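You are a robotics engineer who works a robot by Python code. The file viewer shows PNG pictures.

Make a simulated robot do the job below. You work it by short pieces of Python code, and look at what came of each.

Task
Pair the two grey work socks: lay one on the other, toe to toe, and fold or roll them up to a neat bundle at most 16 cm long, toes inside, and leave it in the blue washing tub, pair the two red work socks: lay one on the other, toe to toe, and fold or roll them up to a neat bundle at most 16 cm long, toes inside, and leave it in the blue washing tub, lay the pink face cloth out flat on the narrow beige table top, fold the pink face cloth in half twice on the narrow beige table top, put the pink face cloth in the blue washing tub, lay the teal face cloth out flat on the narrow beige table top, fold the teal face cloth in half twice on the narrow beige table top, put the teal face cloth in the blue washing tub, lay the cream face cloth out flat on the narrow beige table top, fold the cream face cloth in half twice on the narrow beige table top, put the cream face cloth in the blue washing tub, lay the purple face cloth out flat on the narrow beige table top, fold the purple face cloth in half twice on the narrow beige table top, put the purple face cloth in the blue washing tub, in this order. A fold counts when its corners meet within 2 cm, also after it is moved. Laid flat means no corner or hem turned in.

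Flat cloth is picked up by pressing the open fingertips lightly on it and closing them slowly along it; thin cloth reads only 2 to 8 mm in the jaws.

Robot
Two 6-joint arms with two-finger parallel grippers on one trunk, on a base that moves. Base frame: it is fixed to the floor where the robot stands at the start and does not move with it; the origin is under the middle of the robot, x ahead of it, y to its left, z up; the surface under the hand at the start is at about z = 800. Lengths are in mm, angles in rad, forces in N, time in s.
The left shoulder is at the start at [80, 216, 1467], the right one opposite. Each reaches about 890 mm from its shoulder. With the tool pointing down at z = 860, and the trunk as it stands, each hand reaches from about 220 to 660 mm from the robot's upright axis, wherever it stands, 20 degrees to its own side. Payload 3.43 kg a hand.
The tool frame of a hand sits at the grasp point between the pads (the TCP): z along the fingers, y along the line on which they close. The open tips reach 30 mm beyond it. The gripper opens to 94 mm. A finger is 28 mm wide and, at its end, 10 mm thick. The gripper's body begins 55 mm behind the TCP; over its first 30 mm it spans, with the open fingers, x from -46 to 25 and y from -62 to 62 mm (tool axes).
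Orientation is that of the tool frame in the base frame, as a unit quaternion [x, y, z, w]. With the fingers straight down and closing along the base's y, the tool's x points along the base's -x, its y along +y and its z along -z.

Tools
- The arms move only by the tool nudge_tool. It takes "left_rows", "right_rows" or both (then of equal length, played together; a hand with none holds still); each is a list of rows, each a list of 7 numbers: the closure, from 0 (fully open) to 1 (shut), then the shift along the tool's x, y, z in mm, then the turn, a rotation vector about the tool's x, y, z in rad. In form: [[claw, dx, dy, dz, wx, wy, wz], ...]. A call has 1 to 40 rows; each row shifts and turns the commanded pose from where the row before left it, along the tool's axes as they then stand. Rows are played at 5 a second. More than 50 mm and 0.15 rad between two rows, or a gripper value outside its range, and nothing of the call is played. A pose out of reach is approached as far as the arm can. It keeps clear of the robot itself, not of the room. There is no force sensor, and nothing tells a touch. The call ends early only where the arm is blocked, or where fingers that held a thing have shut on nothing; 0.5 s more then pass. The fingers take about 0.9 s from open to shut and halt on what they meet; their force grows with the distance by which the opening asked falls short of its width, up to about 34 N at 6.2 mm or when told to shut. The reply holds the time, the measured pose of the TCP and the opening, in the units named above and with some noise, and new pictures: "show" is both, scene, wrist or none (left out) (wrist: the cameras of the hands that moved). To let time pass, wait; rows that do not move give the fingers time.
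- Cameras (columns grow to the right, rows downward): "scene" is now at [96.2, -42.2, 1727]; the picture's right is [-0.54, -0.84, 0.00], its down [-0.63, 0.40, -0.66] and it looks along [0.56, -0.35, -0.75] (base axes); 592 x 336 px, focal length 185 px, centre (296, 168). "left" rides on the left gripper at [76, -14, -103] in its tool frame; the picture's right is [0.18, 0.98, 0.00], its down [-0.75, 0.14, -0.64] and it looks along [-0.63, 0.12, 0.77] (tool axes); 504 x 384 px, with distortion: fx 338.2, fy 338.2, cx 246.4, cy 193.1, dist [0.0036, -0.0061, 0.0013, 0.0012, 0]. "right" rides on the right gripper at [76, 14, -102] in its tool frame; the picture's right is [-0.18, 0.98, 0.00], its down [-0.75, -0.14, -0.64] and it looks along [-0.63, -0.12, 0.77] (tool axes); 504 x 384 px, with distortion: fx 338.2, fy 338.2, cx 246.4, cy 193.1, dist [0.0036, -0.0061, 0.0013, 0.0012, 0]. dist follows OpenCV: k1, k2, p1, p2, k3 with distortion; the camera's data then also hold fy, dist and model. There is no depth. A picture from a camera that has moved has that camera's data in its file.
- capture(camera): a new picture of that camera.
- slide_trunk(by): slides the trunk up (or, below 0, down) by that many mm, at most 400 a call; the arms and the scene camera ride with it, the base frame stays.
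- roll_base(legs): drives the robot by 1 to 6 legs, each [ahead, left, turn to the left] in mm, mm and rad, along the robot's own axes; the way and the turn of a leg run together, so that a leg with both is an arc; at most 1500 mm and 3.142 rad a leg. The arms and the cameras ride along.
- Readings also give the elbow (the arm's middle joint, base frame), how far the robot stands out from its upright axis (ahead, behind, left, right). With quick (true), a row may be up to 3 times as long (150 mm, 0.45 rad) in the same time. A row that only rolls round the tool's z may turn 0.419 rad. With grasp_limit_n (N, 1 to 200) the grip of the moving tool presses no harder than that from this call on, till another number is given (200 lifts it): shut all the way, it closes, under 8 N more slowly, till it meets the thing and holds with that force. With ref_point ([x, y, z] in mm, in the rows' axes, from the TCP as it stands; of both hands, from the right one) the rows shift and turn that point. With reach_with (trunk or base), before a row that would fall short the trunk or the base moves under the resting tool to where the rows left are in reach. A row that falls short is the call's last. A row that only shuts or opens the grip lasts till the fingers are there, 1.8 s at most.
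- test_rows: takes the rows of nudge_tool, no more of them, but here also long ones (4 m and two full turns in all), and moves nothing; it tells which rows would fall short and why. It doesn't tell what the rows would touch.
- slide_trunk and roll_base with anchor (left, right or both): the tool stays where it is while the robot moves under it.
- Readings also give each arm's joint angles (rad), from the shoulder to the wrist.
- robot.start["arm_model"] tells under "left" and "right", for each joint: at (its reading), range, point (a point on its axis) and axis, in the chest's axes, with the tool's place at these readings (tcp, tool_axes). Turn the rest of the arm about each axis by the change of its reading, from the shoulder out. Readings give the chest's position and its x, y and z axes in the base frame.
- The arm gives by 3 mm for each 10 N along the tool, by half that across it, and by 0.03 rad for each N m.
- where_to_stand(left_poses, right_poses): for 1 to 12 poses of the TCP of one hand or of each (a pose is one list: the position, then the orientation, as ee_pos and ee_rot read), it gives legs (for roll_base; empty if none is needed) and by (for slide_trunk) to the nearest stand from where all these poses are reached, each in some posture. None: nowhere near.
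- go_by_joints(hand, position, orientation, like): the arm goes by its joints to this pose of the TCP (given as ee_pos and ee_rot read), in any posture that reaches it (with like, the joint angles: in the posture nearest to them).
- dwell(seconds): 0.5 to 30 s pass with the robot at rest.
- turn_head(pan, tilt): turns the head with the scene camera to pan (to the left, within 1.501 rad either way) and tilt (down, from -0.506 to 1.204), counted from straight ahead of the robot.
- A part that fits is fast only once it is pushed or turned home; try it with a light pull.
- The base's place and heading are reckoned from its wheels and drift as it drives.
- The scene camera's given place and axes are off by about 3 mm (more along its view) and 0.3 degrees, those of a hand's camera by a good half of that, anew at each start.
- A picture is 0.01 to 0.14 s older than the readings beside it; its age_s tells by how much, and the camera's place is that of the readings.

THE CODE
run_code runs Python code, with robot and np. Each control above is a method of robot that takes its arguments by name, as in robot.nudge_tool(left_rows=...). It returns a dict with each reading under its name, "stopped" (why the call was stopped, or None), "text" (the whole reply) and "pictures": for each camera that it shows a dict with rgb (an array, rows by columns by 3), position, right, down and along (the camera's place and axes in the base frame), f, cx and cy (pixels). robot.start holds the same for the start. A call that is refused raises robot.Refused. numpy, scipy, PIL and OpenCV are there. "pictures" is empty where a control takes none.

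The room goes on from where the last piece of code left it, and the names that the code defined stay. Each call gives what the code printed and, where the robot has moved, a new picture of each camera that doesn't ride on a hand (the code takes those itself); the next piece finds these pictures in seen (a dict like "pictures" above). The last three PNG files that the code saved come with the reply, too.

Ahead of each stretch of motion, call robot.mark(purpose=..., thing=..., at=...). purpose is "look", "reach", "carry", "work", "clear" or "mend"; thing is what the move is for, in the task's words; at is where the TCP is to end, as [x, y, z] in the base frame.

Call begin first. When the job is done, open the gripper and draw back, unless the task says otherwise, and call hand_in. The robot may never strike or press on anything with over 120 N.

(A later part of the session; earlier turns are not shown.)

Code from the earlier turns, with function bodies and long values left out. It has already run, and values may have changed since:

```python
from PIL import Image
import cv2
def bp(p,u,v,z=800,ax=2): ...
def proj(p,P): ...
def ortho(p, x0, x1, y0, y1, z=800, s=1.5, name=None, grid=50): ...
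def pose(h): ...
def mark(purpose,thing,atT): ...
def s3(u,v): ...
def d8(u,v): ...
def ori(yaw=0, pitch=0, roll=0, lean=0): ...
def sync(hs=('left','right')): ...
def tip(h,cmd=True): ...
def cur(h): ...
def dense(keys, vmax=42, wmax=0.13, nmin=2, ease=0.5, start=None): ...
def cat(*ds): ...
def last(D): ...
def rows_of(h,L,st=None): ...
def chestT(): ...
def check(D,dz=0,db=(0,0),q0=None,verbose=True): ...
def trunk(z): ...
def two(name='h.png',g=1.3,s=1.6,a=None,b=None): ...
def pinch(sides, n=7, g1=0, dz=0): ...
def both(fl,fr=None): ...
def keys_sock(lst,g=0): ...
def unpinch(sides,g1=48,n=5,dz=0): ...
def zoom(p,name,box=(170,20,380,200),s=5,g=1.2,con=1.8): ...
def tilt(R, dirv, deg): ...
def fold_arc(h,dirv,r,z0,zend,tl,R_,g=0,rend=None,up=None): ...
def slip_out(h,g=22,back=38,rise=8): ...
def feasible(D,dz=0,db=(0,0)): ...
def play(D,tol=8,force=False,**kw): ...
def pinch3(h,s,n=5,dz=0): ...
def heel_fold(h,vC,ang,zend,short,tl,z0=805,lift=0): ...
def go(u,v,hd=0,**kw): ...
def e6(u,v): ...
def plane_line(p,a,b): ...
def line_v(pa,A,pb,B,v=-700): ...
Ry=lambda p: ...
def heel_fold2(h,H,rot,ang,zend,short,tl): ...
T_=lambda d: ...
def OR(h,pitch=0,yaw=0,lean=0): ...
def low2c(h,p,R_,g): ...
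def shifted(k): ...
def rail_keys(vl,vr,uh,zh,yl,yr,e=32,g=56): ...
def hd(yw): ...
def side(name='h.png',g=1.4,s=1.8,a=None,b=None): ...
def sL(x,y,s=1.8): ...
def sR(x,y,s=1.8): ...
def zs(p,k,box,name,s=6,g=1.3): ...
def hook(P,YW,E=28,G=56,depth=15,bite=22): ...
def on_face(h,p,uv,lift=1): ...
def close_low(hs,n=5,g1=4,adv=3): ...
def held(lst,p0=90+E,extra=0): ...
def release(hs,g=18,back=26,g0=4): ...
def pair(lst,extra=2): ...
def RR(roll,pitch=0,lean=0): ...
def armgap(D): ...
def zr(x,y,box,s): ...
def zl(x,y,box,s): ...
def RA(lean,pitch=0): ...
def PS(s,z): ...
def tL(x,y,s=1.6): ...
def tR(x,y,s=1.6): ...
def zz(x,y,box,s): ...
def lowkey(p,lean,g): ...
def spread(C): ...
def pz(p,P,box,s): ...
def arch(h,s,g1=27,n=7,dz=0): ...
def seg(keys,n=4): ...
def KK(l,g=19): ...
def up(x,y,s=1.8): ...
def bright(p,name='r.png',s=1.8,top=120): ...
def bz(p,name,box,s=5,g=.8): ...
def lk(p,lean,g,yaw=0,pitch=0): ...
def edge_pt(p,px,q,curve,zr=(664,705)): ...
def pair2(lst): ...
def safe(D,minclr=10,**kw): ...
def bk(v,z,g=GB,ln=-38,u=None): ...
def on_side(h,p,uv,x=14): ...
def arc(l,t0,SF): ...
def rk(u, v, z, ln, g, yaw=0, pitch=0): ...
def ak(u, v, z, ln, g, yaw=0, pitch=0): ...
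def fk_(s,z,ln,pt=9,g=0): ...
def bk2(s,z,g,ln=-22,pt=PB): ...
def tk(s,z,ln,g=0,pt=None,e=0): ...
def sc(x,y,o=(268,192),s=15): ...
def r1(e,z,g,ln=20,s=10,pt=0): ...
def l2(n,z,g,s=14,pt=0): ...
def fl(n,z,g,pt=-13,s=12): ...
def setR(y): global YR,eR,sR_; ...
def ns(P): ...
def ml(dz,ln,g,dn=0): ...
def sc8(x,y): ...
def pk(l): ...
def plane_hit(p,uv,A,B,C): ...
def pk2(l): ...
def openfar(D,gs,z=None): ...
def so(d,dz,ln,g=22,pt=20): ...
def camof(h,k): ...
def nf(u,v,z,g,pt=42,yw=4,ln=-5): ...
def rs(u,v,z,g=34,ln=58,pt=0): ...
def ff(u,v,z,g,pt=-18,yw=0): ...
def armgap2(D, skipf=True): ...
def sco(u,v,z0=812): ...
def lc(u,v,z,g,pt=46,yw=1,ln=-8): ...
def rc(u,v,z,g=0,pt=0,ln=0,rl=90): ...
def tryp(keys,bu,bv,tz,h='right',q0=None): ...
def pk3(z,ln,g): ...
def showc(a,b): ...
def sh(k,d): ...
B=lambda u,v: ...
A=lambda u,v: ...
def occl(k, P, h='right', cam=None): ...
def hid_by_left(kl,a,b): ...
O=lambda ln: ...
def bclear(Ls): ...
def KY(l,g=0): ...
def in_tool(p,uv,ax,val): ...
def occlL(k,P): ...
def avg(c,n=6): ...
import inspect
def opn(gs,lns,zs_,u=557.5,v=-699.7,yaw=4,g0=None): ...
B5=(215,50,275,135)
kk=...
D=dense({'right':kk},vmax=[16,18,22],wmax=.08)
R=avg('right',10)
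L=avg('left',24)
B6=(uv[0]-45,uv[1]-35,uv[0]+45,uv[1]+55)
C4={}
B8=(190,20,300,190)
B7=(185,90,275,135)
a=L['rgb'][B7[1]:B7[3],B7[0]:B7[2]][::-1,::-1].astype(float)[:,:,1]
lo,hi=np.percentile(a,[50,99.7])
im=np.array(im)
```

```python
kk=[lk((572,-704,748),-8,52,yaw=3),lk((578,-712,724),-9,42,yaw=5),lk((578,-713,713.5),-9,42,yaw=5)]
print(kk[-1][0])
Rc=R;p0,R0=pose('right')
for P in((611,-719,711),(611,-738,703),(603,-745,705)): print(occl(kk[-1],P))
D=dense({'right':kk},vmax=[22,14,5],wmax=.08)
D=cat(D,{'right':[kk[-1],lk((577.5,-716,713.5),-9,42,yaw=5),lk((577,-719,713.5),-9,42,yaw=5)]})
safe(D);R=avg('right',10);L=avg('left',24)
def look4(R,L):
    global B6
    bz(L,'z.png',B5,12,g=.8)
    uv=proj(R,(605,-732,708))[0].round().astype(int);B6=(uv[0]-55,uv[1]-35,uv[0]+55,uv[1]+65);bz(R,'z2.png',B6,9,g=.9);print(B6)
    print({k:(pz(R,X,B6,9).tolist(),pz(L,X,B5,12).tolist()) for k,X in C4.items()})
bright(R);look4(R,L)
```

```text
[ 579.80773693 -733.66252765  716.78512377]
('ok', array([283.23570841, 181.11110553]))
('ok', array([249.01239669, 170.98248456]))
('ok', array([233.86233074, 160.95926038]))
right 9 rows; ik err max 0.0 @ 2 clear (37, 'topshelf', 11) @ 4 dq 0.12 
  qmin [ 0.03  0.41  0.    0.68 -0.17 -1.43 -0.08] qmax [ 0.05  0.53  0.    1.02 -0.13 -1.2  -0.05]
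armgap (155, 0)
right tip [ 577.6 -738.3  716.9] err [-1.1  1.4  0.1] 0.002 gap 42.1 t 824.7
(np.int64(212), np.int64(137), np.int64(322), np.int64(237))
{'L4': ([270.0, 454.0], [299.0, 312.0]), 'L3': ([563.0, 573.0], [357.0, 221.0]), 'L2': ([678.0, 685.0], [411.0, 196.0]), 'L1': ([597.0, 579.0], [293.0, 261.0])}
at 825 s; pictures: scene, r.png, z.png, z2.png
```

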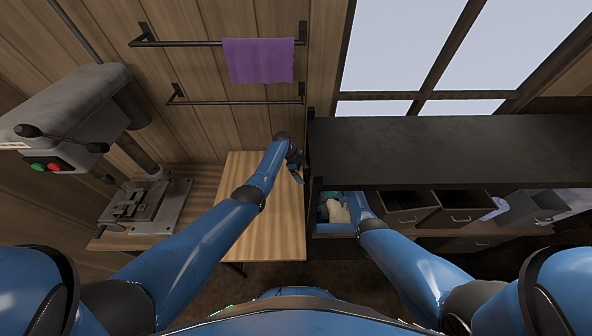

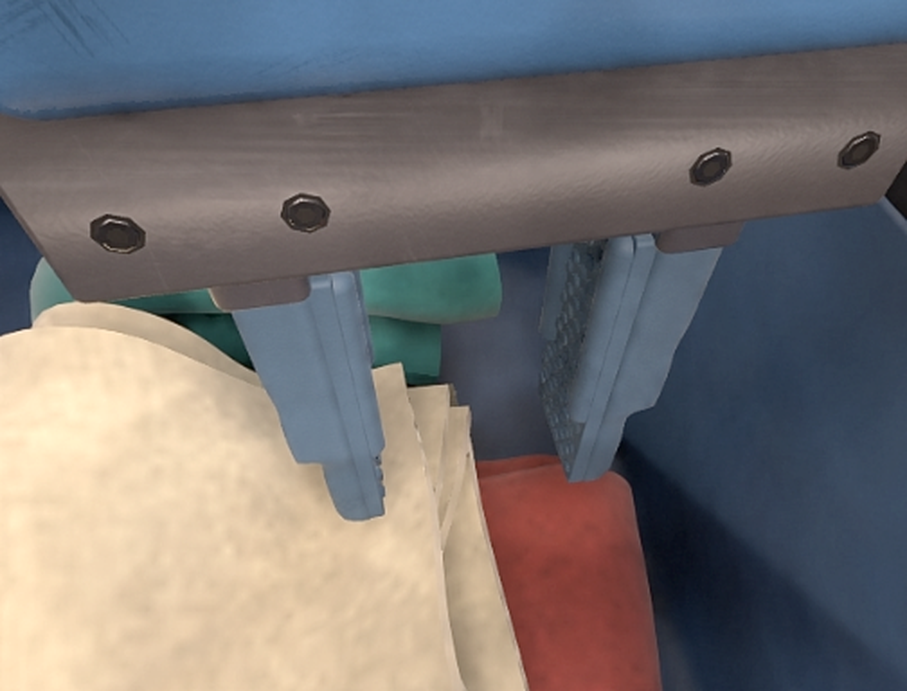

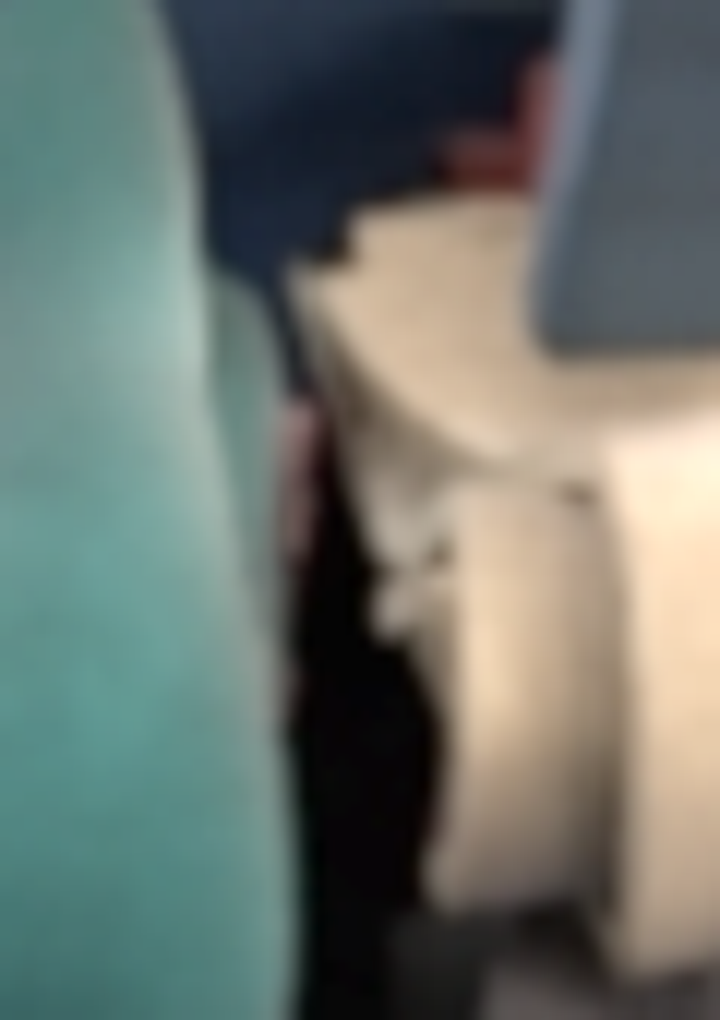

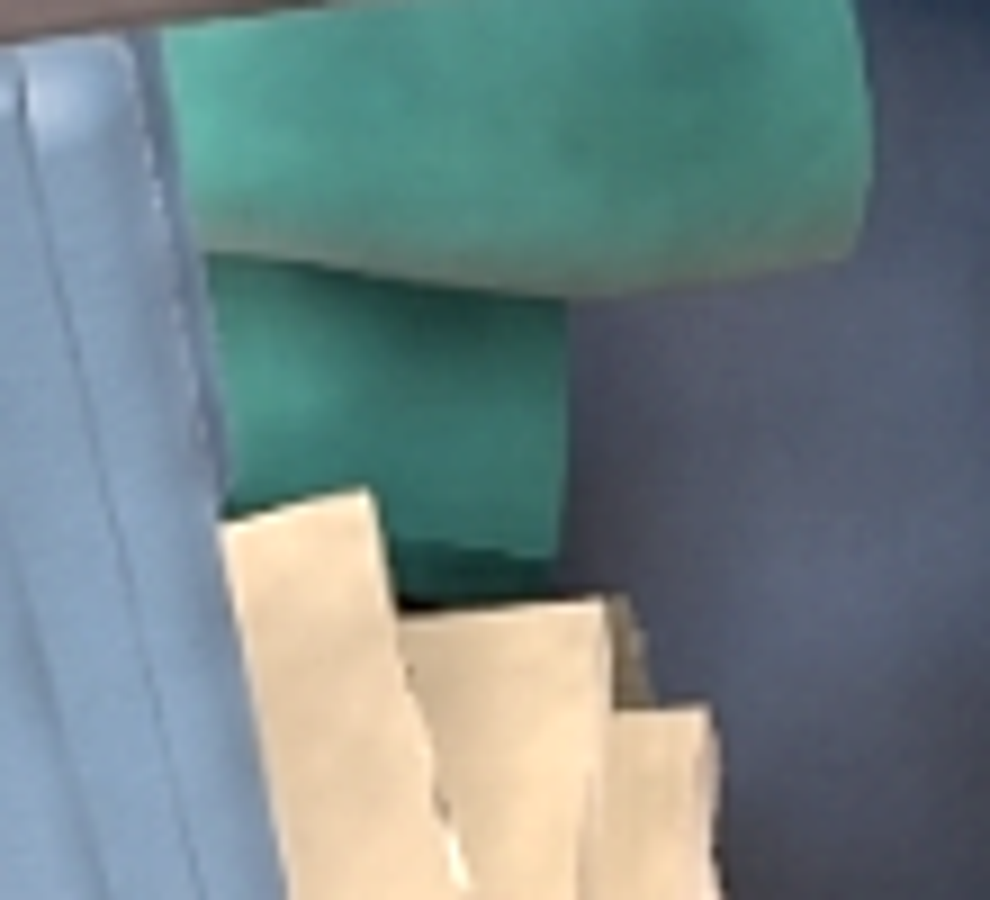

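```python
D={'right':[lk((577-.75*i,-719-2.5*i,713.5),-9,42,yaw=5) for i in range(1,5)]}
safe(D);R=avg('right',10);L=avg('left',24)
bright(R);look4(R,L)
```

```text
right 4 rows; ik err max 0.0 @ 0 clear (34, 'tubR', 26) @ 3 dq 0.01 
  qmin [ 0.05  0.51  0.    0.7  -0.17 -1.2  -0.1 ] qmax [ 0.07  0.52  0.    0.71 -0.17 -1.2  -0.08]
armgap (164, 0)
right tip [ 574.9 -748.5  717.2] err [-0.9  1.2  0.4] 0.002 gap 42.1 t 826.5
(np.int64(232), np.int64(141), np.int64(342), np.int64(241))
{'L4': ([273.0, 453.0], [299.0, 312.0]), 'L3': ([566.0, 572.0], [356.0, 221.0]), 'L2': ([678.0, 683.0], [410.0, 196.0]), 'L1': ([610.0, 580.0], [292.0, 260.0])}
at 827 s; pictures: scene, r.png, z.png, z2.png
```

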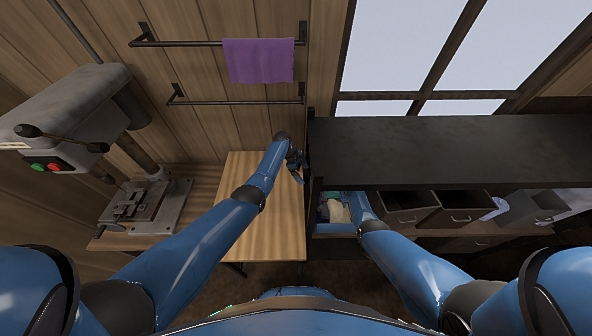

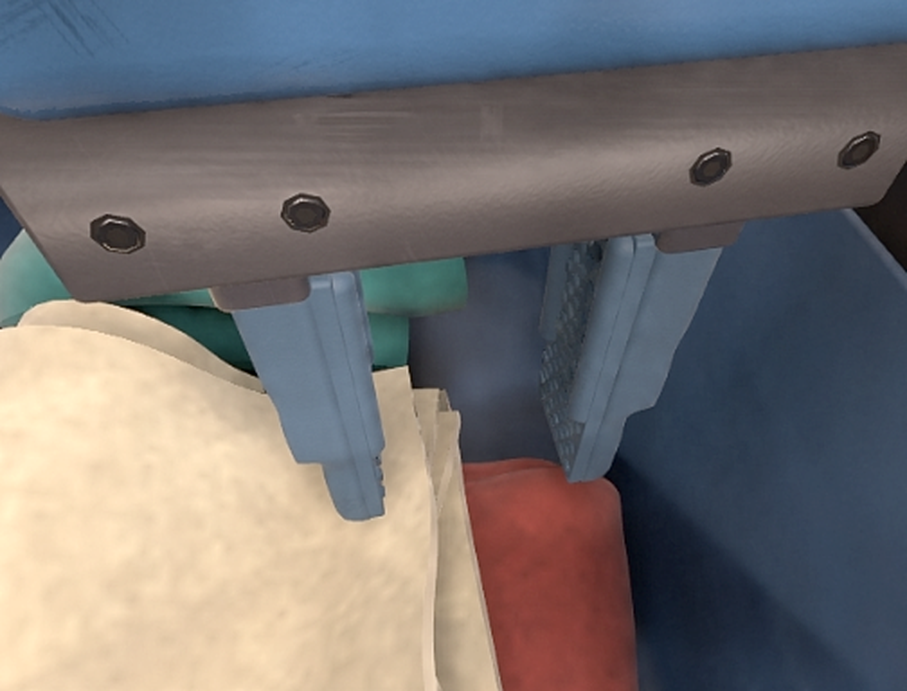

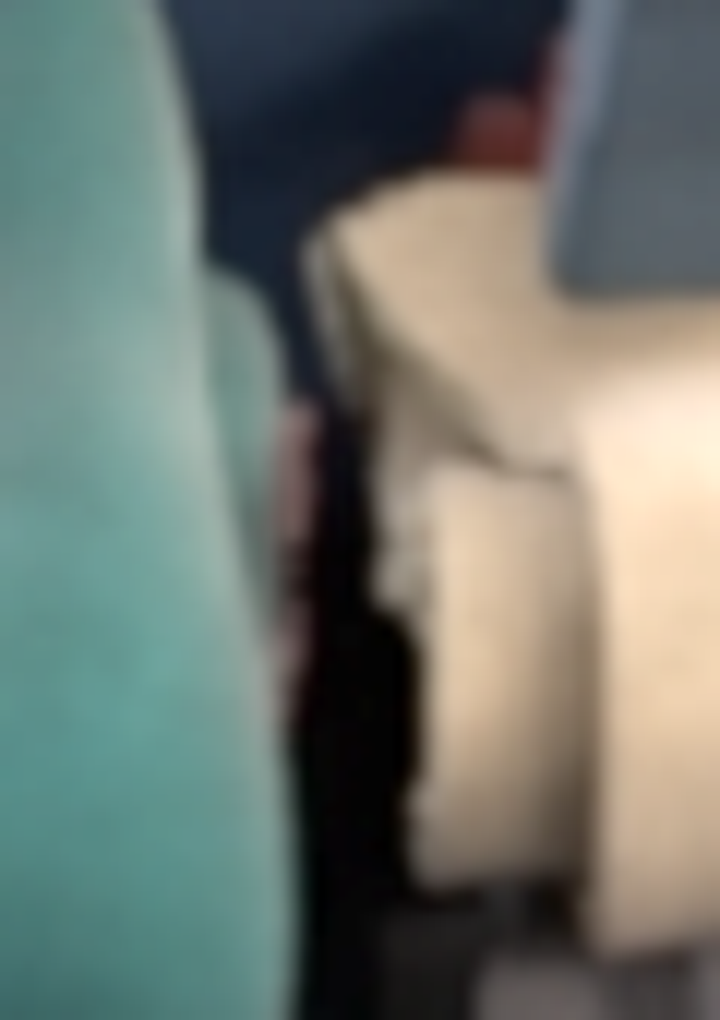

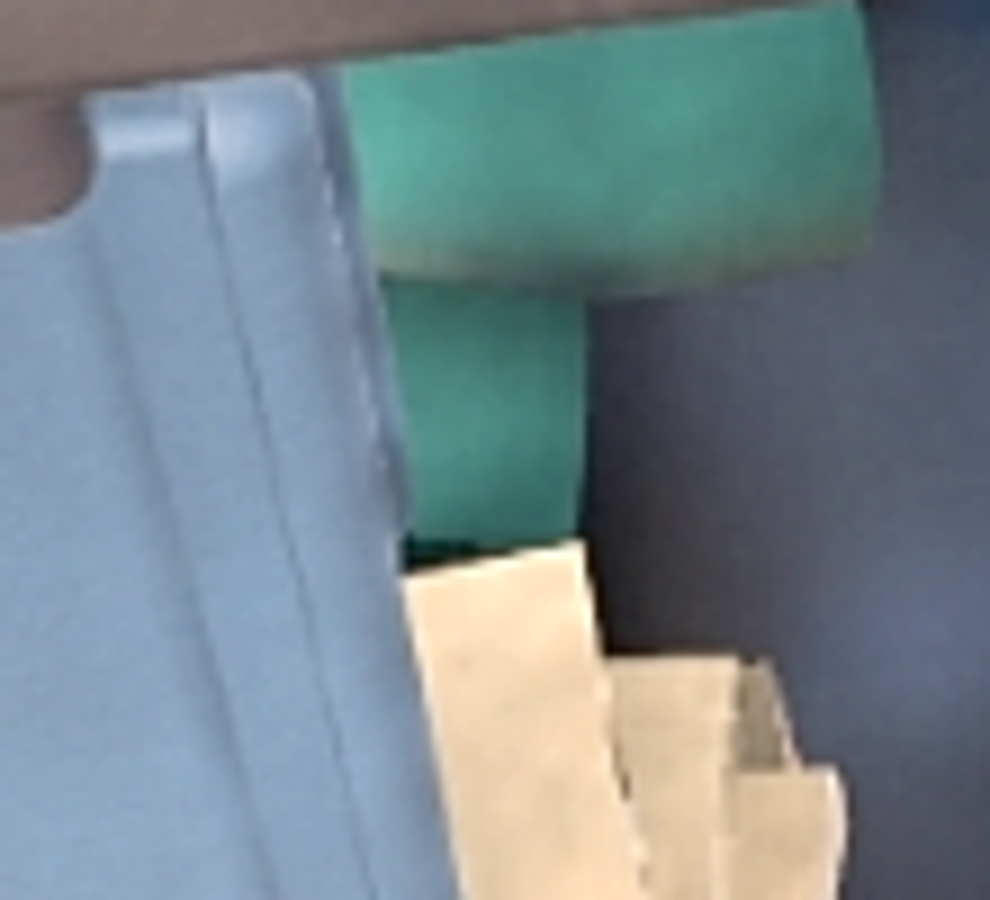

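```python
L=avg('left',40);B9=(235,105,260,128)
a=L['rgb'][B9[1]:B9[3],B9[0]:B9[2]][::-1,::-1].astype(float);a=(255*np.clip(a/np.percentile(a,99.5),0,1)).astype(np.uint8);im=np.array(Image.fromarray(a).resize((25*36,23*36),Image.BICUBIC))
PX={'L4':(583,540),'L3':(740,655),'L2':(835,770),'L1':(770,660)}
for (nm,q),c in zip(PX.items(),((255,0,0),(0,255,0),(0,0,255),(255,255,0))):
    for z in(700,704,708,712,716):
        X=bp(R,*zz(*q,B6,9),z);w=pz(L,X,B9,36).astype(int);cv2.circle(im,(int(w[0]),int(w[1])),4,c,-1);cv2.putText(im,str(z)[1:],(int(w[0])+5,int(w[1])),0,.4,c,1)
    print(nm,[bp(R,*zz(*q,B6,9),z).round(1).tolist() for z in(700,704,708,712,716)])
Image.fromarray(im).save('z.png')
```

```text
L4 [[614.7, -738.5, 700.0], [611.5, -738.0, 704.0], [608.2, -737.5, 708.0], [605.0, -737.0, 712.0], [601.7, -736.5, 716.0]]
L3 [[606.0, -747.6, 700.0], [603.0, -746.9, 704.0], [600.0, -746.1, 708.0], [597.0, -745.4, 712.0], [594.0, -744.6, 716.0]]
L2 [[597.7, -752.6, 700.0], [594.9, -751.8, 704.0], [592.1, -750.9, 708.0], [589.4, -750.0, 712.0], [586.6, -749.1, 716.0]]
L1 [[605.7, -749.4, 700.0], [602.7, -748.6, 704.0], [599.7, -747.8, 708.0], [596.7, -747.0, 712.0], [593.7, -746.2, 716.0]]
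at 827 s; pictures: z.png
```

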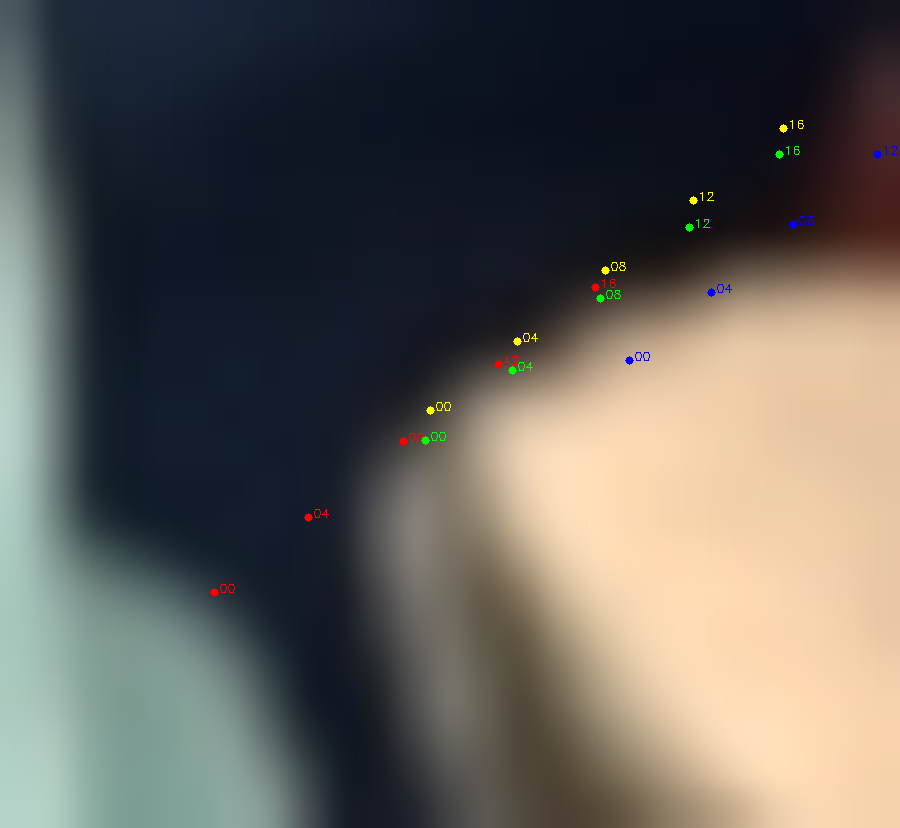

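```python
D={'right':[lk((574-1.2*i,-729-2.0*i,713.5+min(i,2)*.5),-9,42,yaw=5) for i in range(1,4)]}
safe(D);R=avg('right',10);L=avg('left',24)
bright(R);look4(R,L)
```

```text
right 3 rows; ik err max 0.0 @ 0 clear (32, 'tubR', 26) @ 2 dq 0.01 
  qmin [ 0.07  0.49  0.    0.72 -0.17 -1.22 -0.11] qmax [ 0.08  0.51  0.    0.75 -0.17 -1.21 -0.1 ]
armgap (173, 0)
right tip [ 571.6 -753.9  718.2] err [-0.6  1.8  0.4] 0.002 gap 42.1 t 827.5
(np.int64(243), np.int64(145), np.int64(353), np.int64(245))
{'L4': ([272.0, 451.0], [299.0, 312.0]), 'L3': ([561.0, 568.0], [356.0, 221.0]), 'L2': ([670.0, 677.0], [410.0, 196.0]), 'L1': ([611.0, 578.0], [292.0, 260.0])}
at 828 s; pictures: scene, r.png, z.png, z2.png
```

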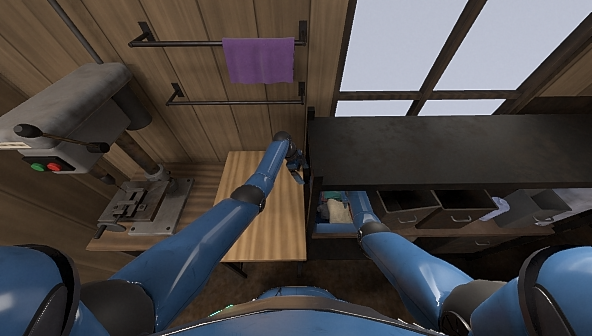

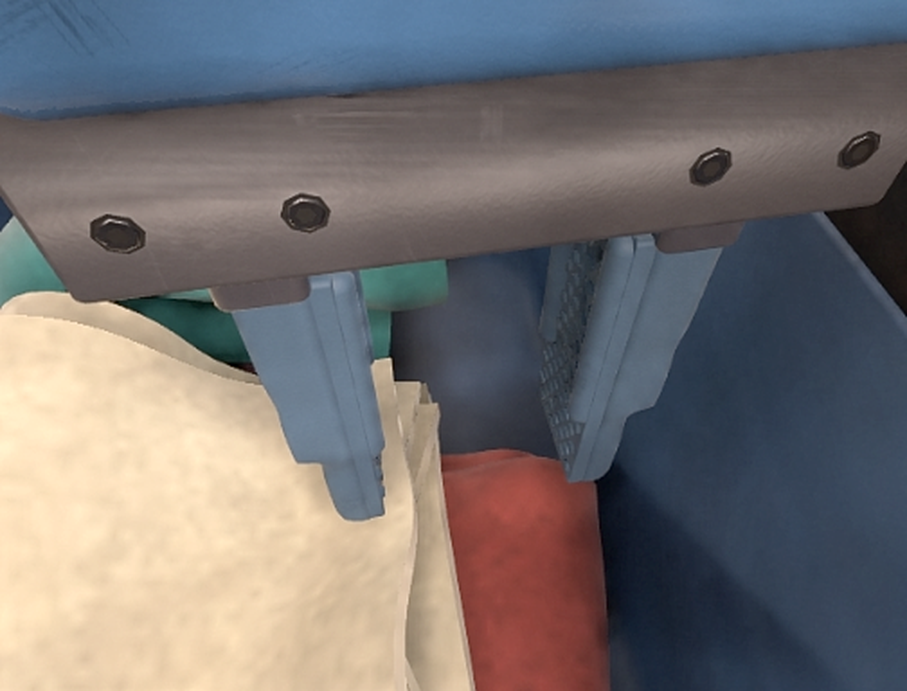

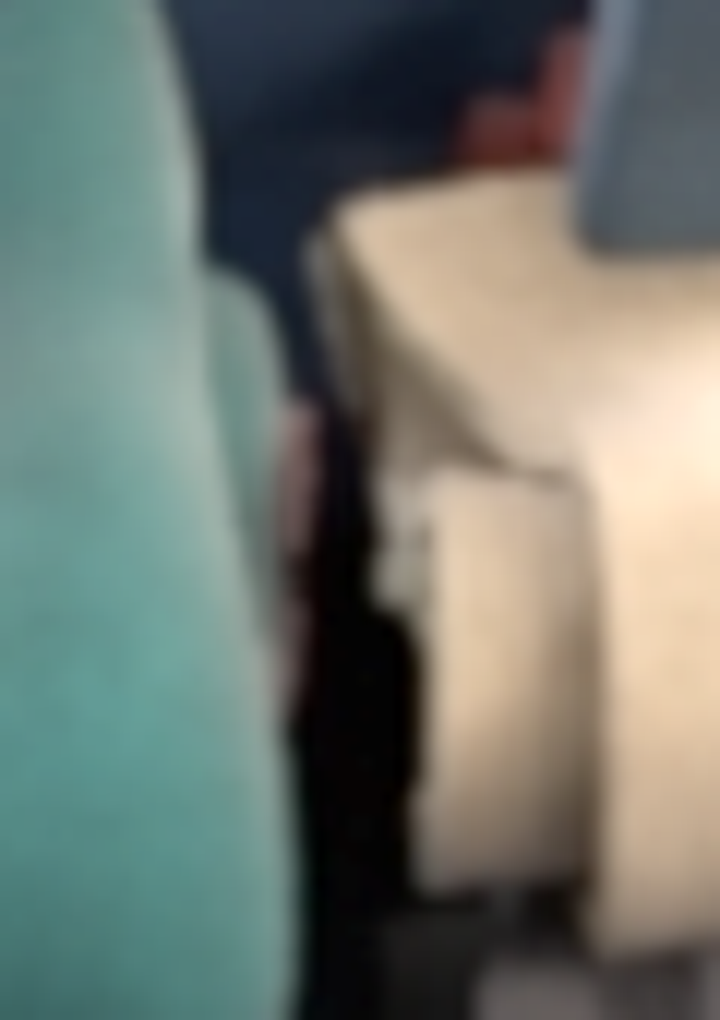

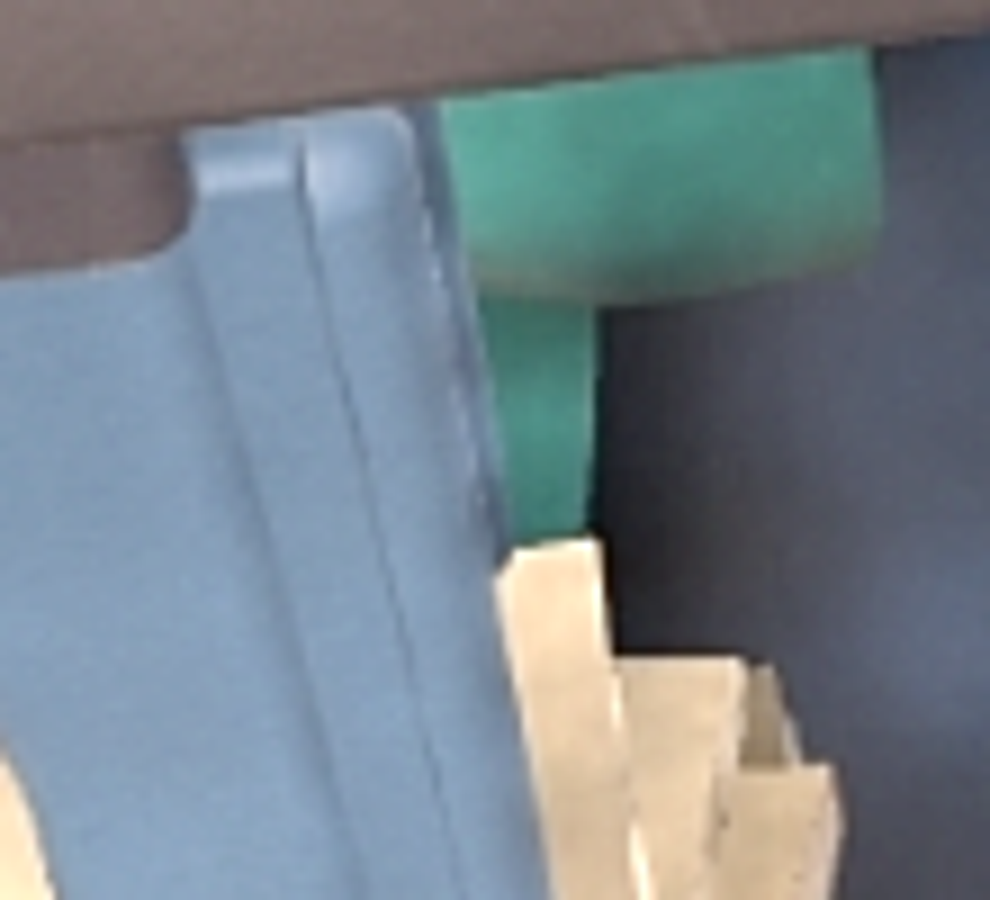

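```python
mark('clear','cream face cloth',(566,-745,770))
D=dense({'right':[lk((570.4,-735,720),-9,42,yaw=5),lk((566,-720,738),-8,60,yaw=3)]},vmax=[5,14],wmax=.08)
safe(D);R=avg('right',10);L=avg('left',40)
bright(R);look4(R,L)
```

```text
right 4 rows; ik err max 0.0 @ 0 clear (33, 'tubR', 26) @ 0 dq 0.08 
  qmin [ 0.08  0.43  0.    0.76 -0.16 -1.35 -0.12] qmax [ 0.08  0.49  0.    0.93 -0.14 -1.22 -0.1 ]
armgap (178, 0)
right tip [ 566.3 -748.2  742.5] err [-1.3  1.6  0.3] 0.004 gap 60.1 t 828.9
(np.int64(236), np.int64(124), np.int64(346), np.int64(224))
{'L4': ([295.0, 470.0], [299.0, 312.0]), 'L3': ([556.0, 566.0], [357.0, 221.0]), 'L2': ([657.0, 662.0], [411.0, 196.0]), 'L1': ([596.0, 564.0], [293.0, 260.0])}
at 829 s; pictures: scene, r.png, z.png, z2.png
```

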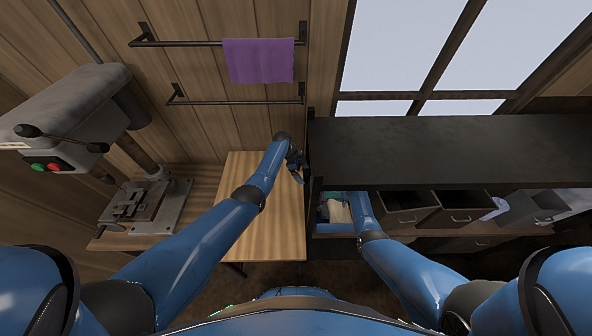

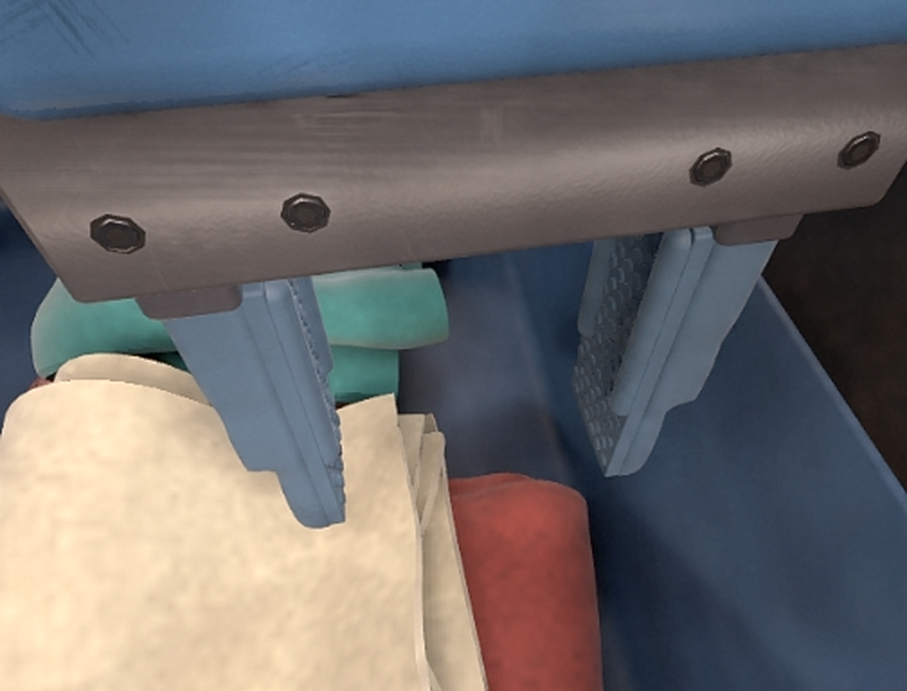

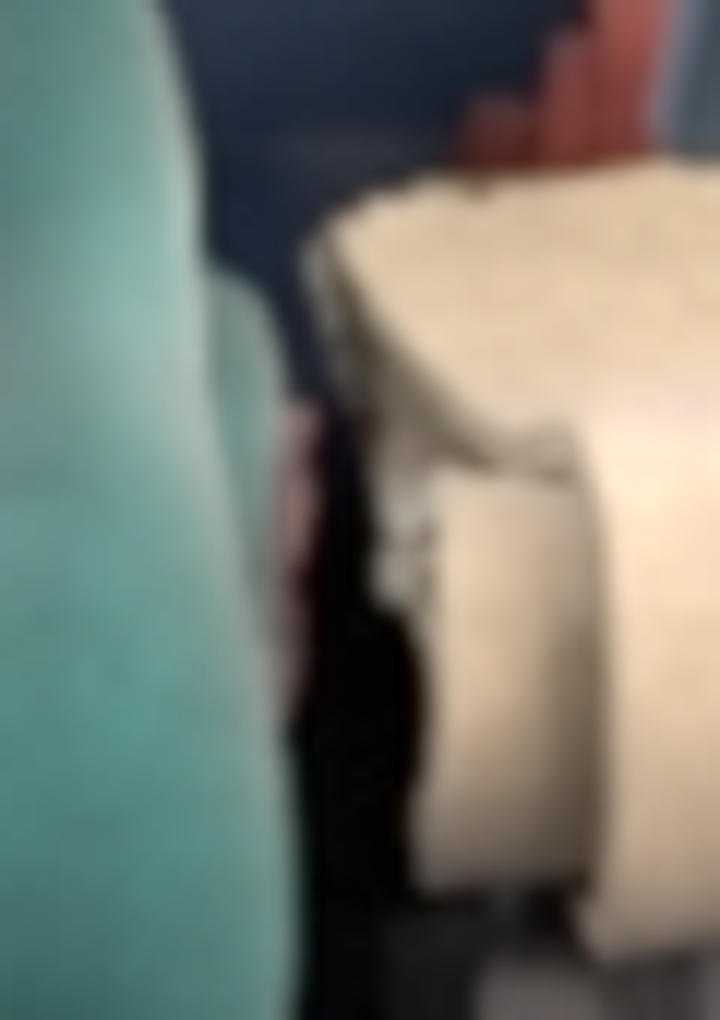

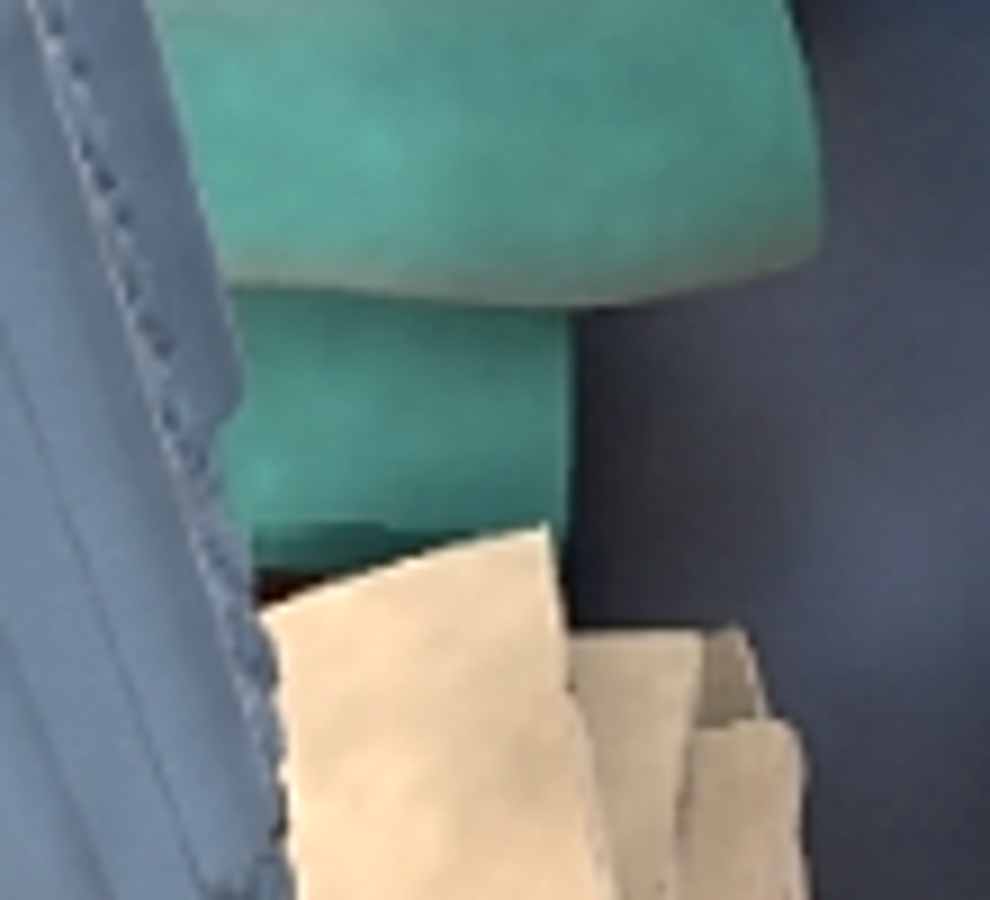

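```python
def meas(PX,zs0):
    global B9
    B9=(232,105,260,130)
    a=L['rgb'][B9[1]:B9[3],B9[0]:B9[2]][::-1,::-1].astype(float);a=(255*np.clip(a/np.percentile(a,99.5),0,1)**.8).astype(np.uint8);im=np.array(Image.fromarray(a).resize((28*34,25*34),Image.LANCZOS))
    for (nm,q),c in zip(PX.items(),((255,0,0),(0,255,0),(0,120,255),(255,255,0))):
        for z in zs0:
            X=bp(R,*zz(*q,B6,9),z);w=pz(L,X,B9,34).astype(int);cv2.circle(im,(int(w[0]),int(w[1])),4,c,-1);cv2.putText(im,str(z)[1:],(int(w[0])+5,int(w[1])),0,.4,c,1)
        print(nm,[bp(R,*zz(*q,B6,9),z).round(1).tolist() for z in zs0])
    Image.fromarray(im).save('z.png')
meas({'L4':(548,523),'L3':(702,631),'L2':(790,718),'L1':(740,623)},(696,700,704,708,712))
Rc3=R
im=ortho(R,500,640,-800,-620,708,5,grid=20);Image.fromarray((255*(im/255.)**.6).astype(np.uint8)).save('o.png')
```

```text
L4 [[618.0, -737.2, 696.0], [615.0, -736.8, 700.0], [612.1, -736.4, 704.0], [609.1, -736.0, 708.0], [606.2, -735.6, 712.0]]
L3 [[608.3, -747.4, 696.0], [605.6, -746.7, 700.0], [602.9, -746.1, 704.0], [600.2, -745.5, 708.0], [597.4, -744.9, 712.0]]
L2 [[600.9, -752.8, 696.0], [598.4, -752.0, 700.0], [595.8, -751.3, 704.0], [593.3, -750.5, 708.0], [590.7, -749.8, 712.0]]
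L1 [[608.9, -750.1, 696.0], [606.2, -749.4, 700.0], [603.4, -748.7, 704.0], [600.7, -748.0, 708.0], [598.0, -747.3, 712.0]]
at 829 s; pictures: z.png, o.png
```

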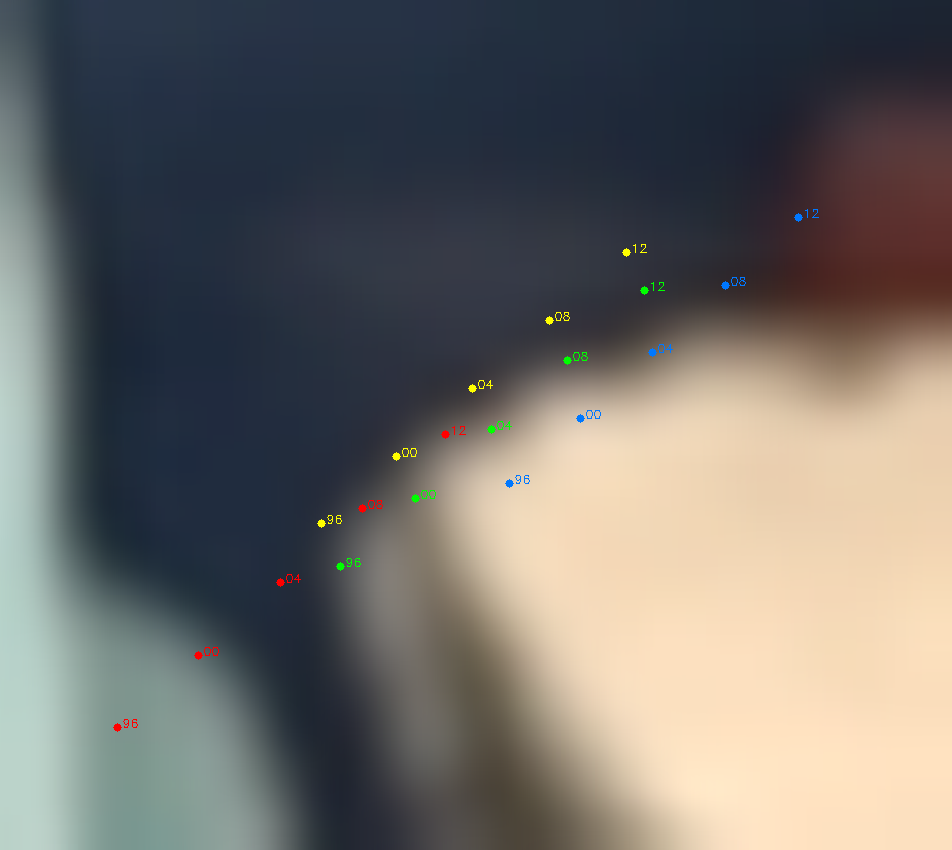

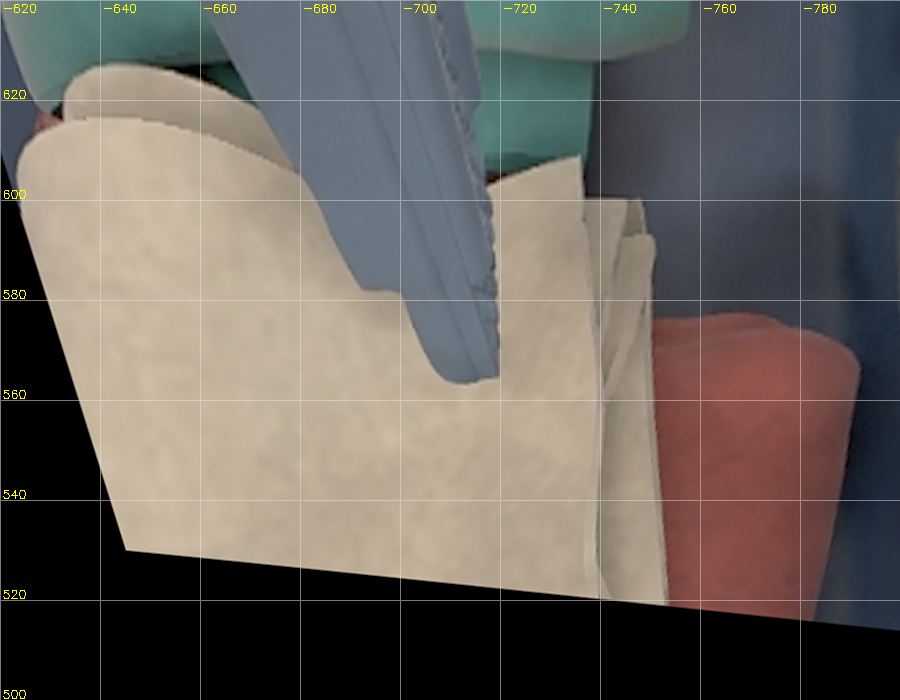

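```python
mark('mend','cream face cloth',(577,-743,746))
kk=[lk((577,-717,723),-9,40,yaw=3),lk((579,-717,713),-9,38,yaw=3)]
D=dense({'right':kk},vmax=[14,5],wmax=.08)
D=cat(D,{'right':[kk[-1]]+[lk((579-.6*i,-717-2.5*i,713),-9,38,yaw=3) for i in(1,2,3)]})
safe(D);R=avg('right',10);L=avg('left',24)
C4={'L4':np.array([607.3,-735.8,710.5]),'L3':np.array([600.5,-745.6,707.5]),'L2':np.array([595.5,-751.2,704.5]),'L1':np.array([608.5,-750,696.5])}
def look4(R,L):
    global B6
    bz(L,'z.png',B5,12,g=.8)
    uv=proj(R,(603,-745,706))[0].round().astype(int);B6=(uv[0]-55,uv[1]-45,uv[0]+55,uv[1]+55);bz(R,'z2.png',B6,9,g=.9);print(B6)
    print({k:(pz(R,X,B6,9).tolist(),pz(L,X,B5,12).tolist()) for k,X in C4.items()})
bright(R);look4(R,L)
```

```text
right 9 rows; ik err max 0.0 @ 5 clear (35, 'topshelf', 11) @ 3 dq 0.1 
  qmin [ 0.04  0.45  0.    0.66 -0.17 -1.32 -0.08] qmax [ 0.06  0.54  0.    0.88 -0.15 -1.19 -0.03]
armgap (157, 4)
right tip [ 577.1 -741.5  716.3] err [-1.1  1.7  0.3] 0.004 gap 39.2 t 831.2
(np.int64(196), np.int64(123), np.int64(306), np.int64(223))
{'L4': ([337.0, 388.0], [324.0, 223.0]), 'L3': ([513.0, 513.0], [375.0, 190.0]), 'L2': ([612.0, 614.0], [412.0, 181.0]), 'L1': ([539.0, 514.0], [296.0, 242.0])}
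at 831 s; pictures: scene, r.png, z.png, z2.png
```

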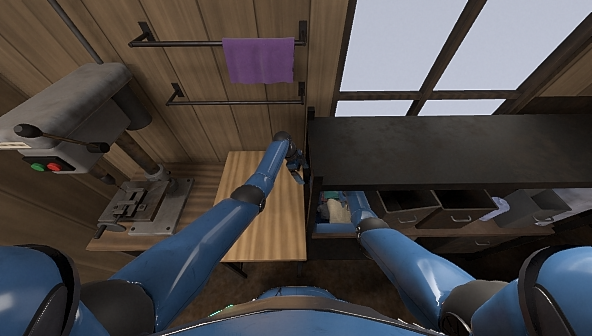

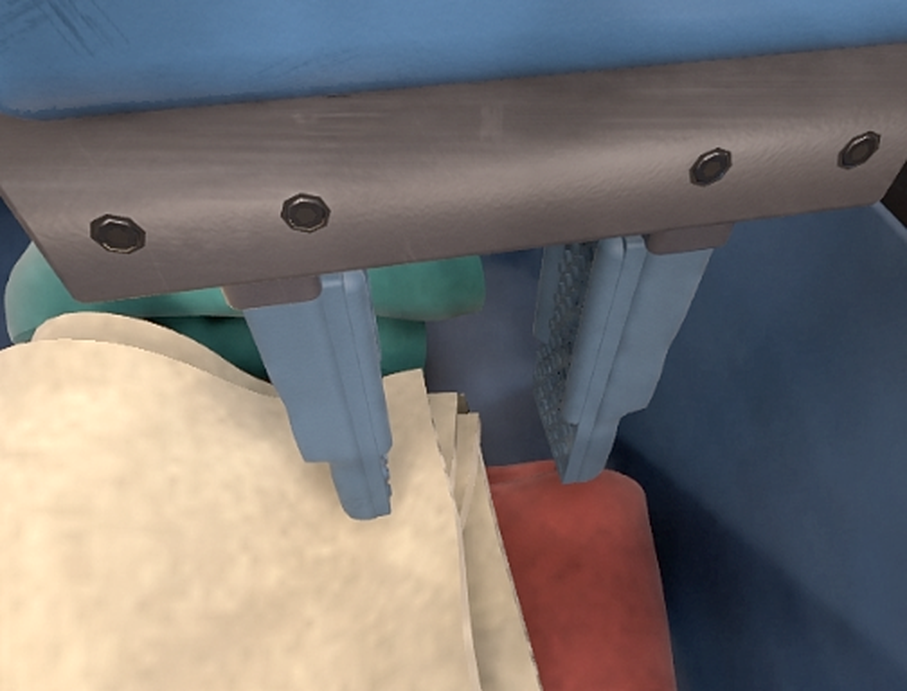

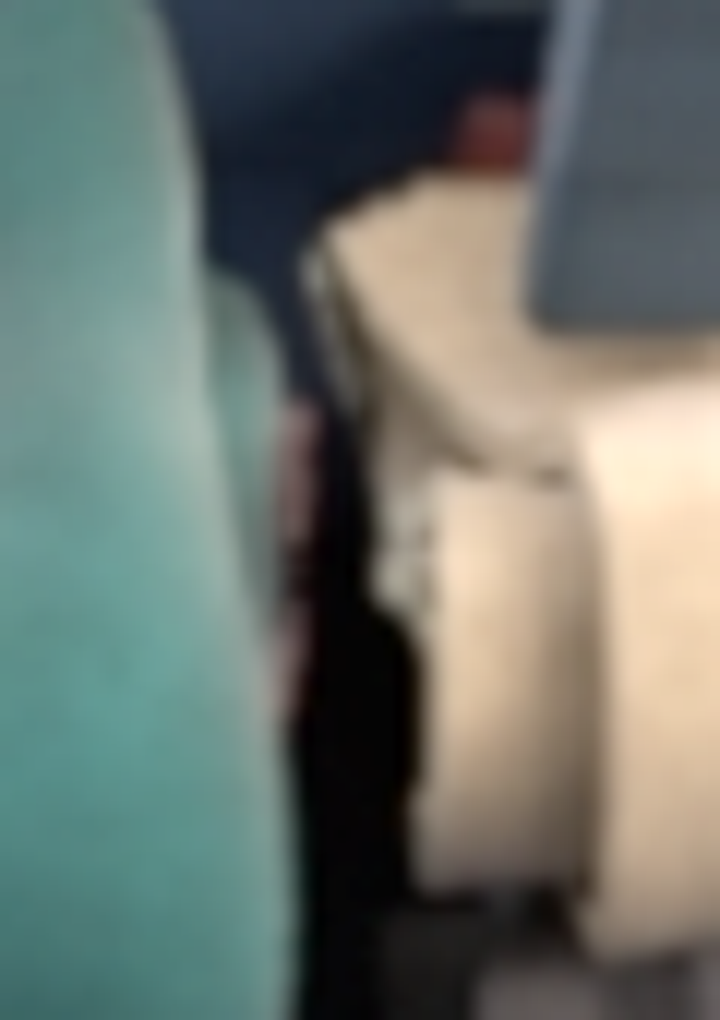

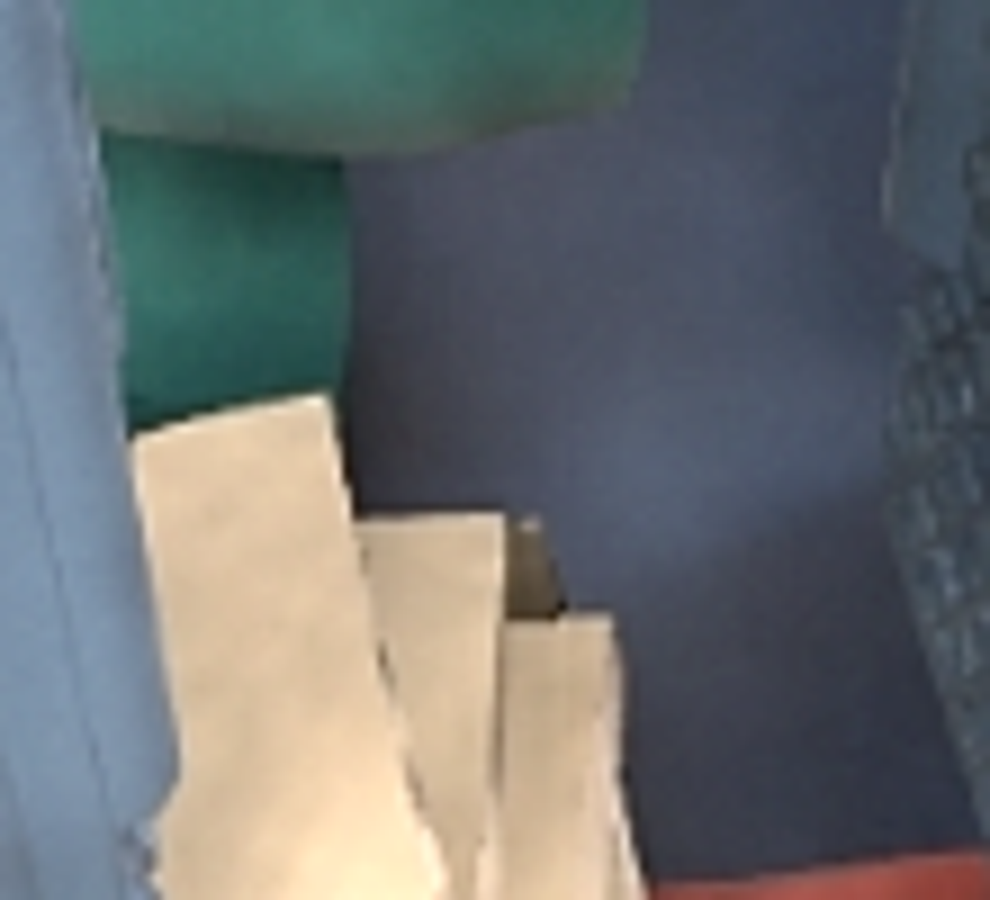

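```python
D={'right':[lk((577.2,-724.5,711.3),-9,38,yaw=3)]*2+[lk((577.2-.5*i,-724.5-2*i,711.3),-9,38,yaw=3) for i in(1,2,3)]}
safe(D);R=avg('right',10);L=avg('left',24)
bright(R);look4(R,L)
```

```text
right 5 rows; ik err max 0.0 @ 2 clear (33, 'tubR', 26) @ 4 dq 0.0 
  qmin [ 0.06  0.53  0.    0.66 -0.17 -1.19 -0.06] qmax [ 0.07  0.54  0.    0.67 -0.17 -1.18 -0.05]
armgap (164, 0)
right tip [ 575.3 -747.2  714.9] err [-1.4  2.   0.6] 0.002 gap 39.2 t 832.4
(np.int64(206), np.int64(127), np.int64(316), np.int64(227))
{'L4': ([330.0, 383.0], [325.0, 222.0]), 'L3': ([507.0, 509.0], [376.0, 189.0]), 'L2': ([607.0, 610.0], [412.0, 180.0]), 'L1': ([541.0, 513.0], [296.0, 241.0])}
at 833 s; pictures: scene, r.png, z.png, z2.png
```

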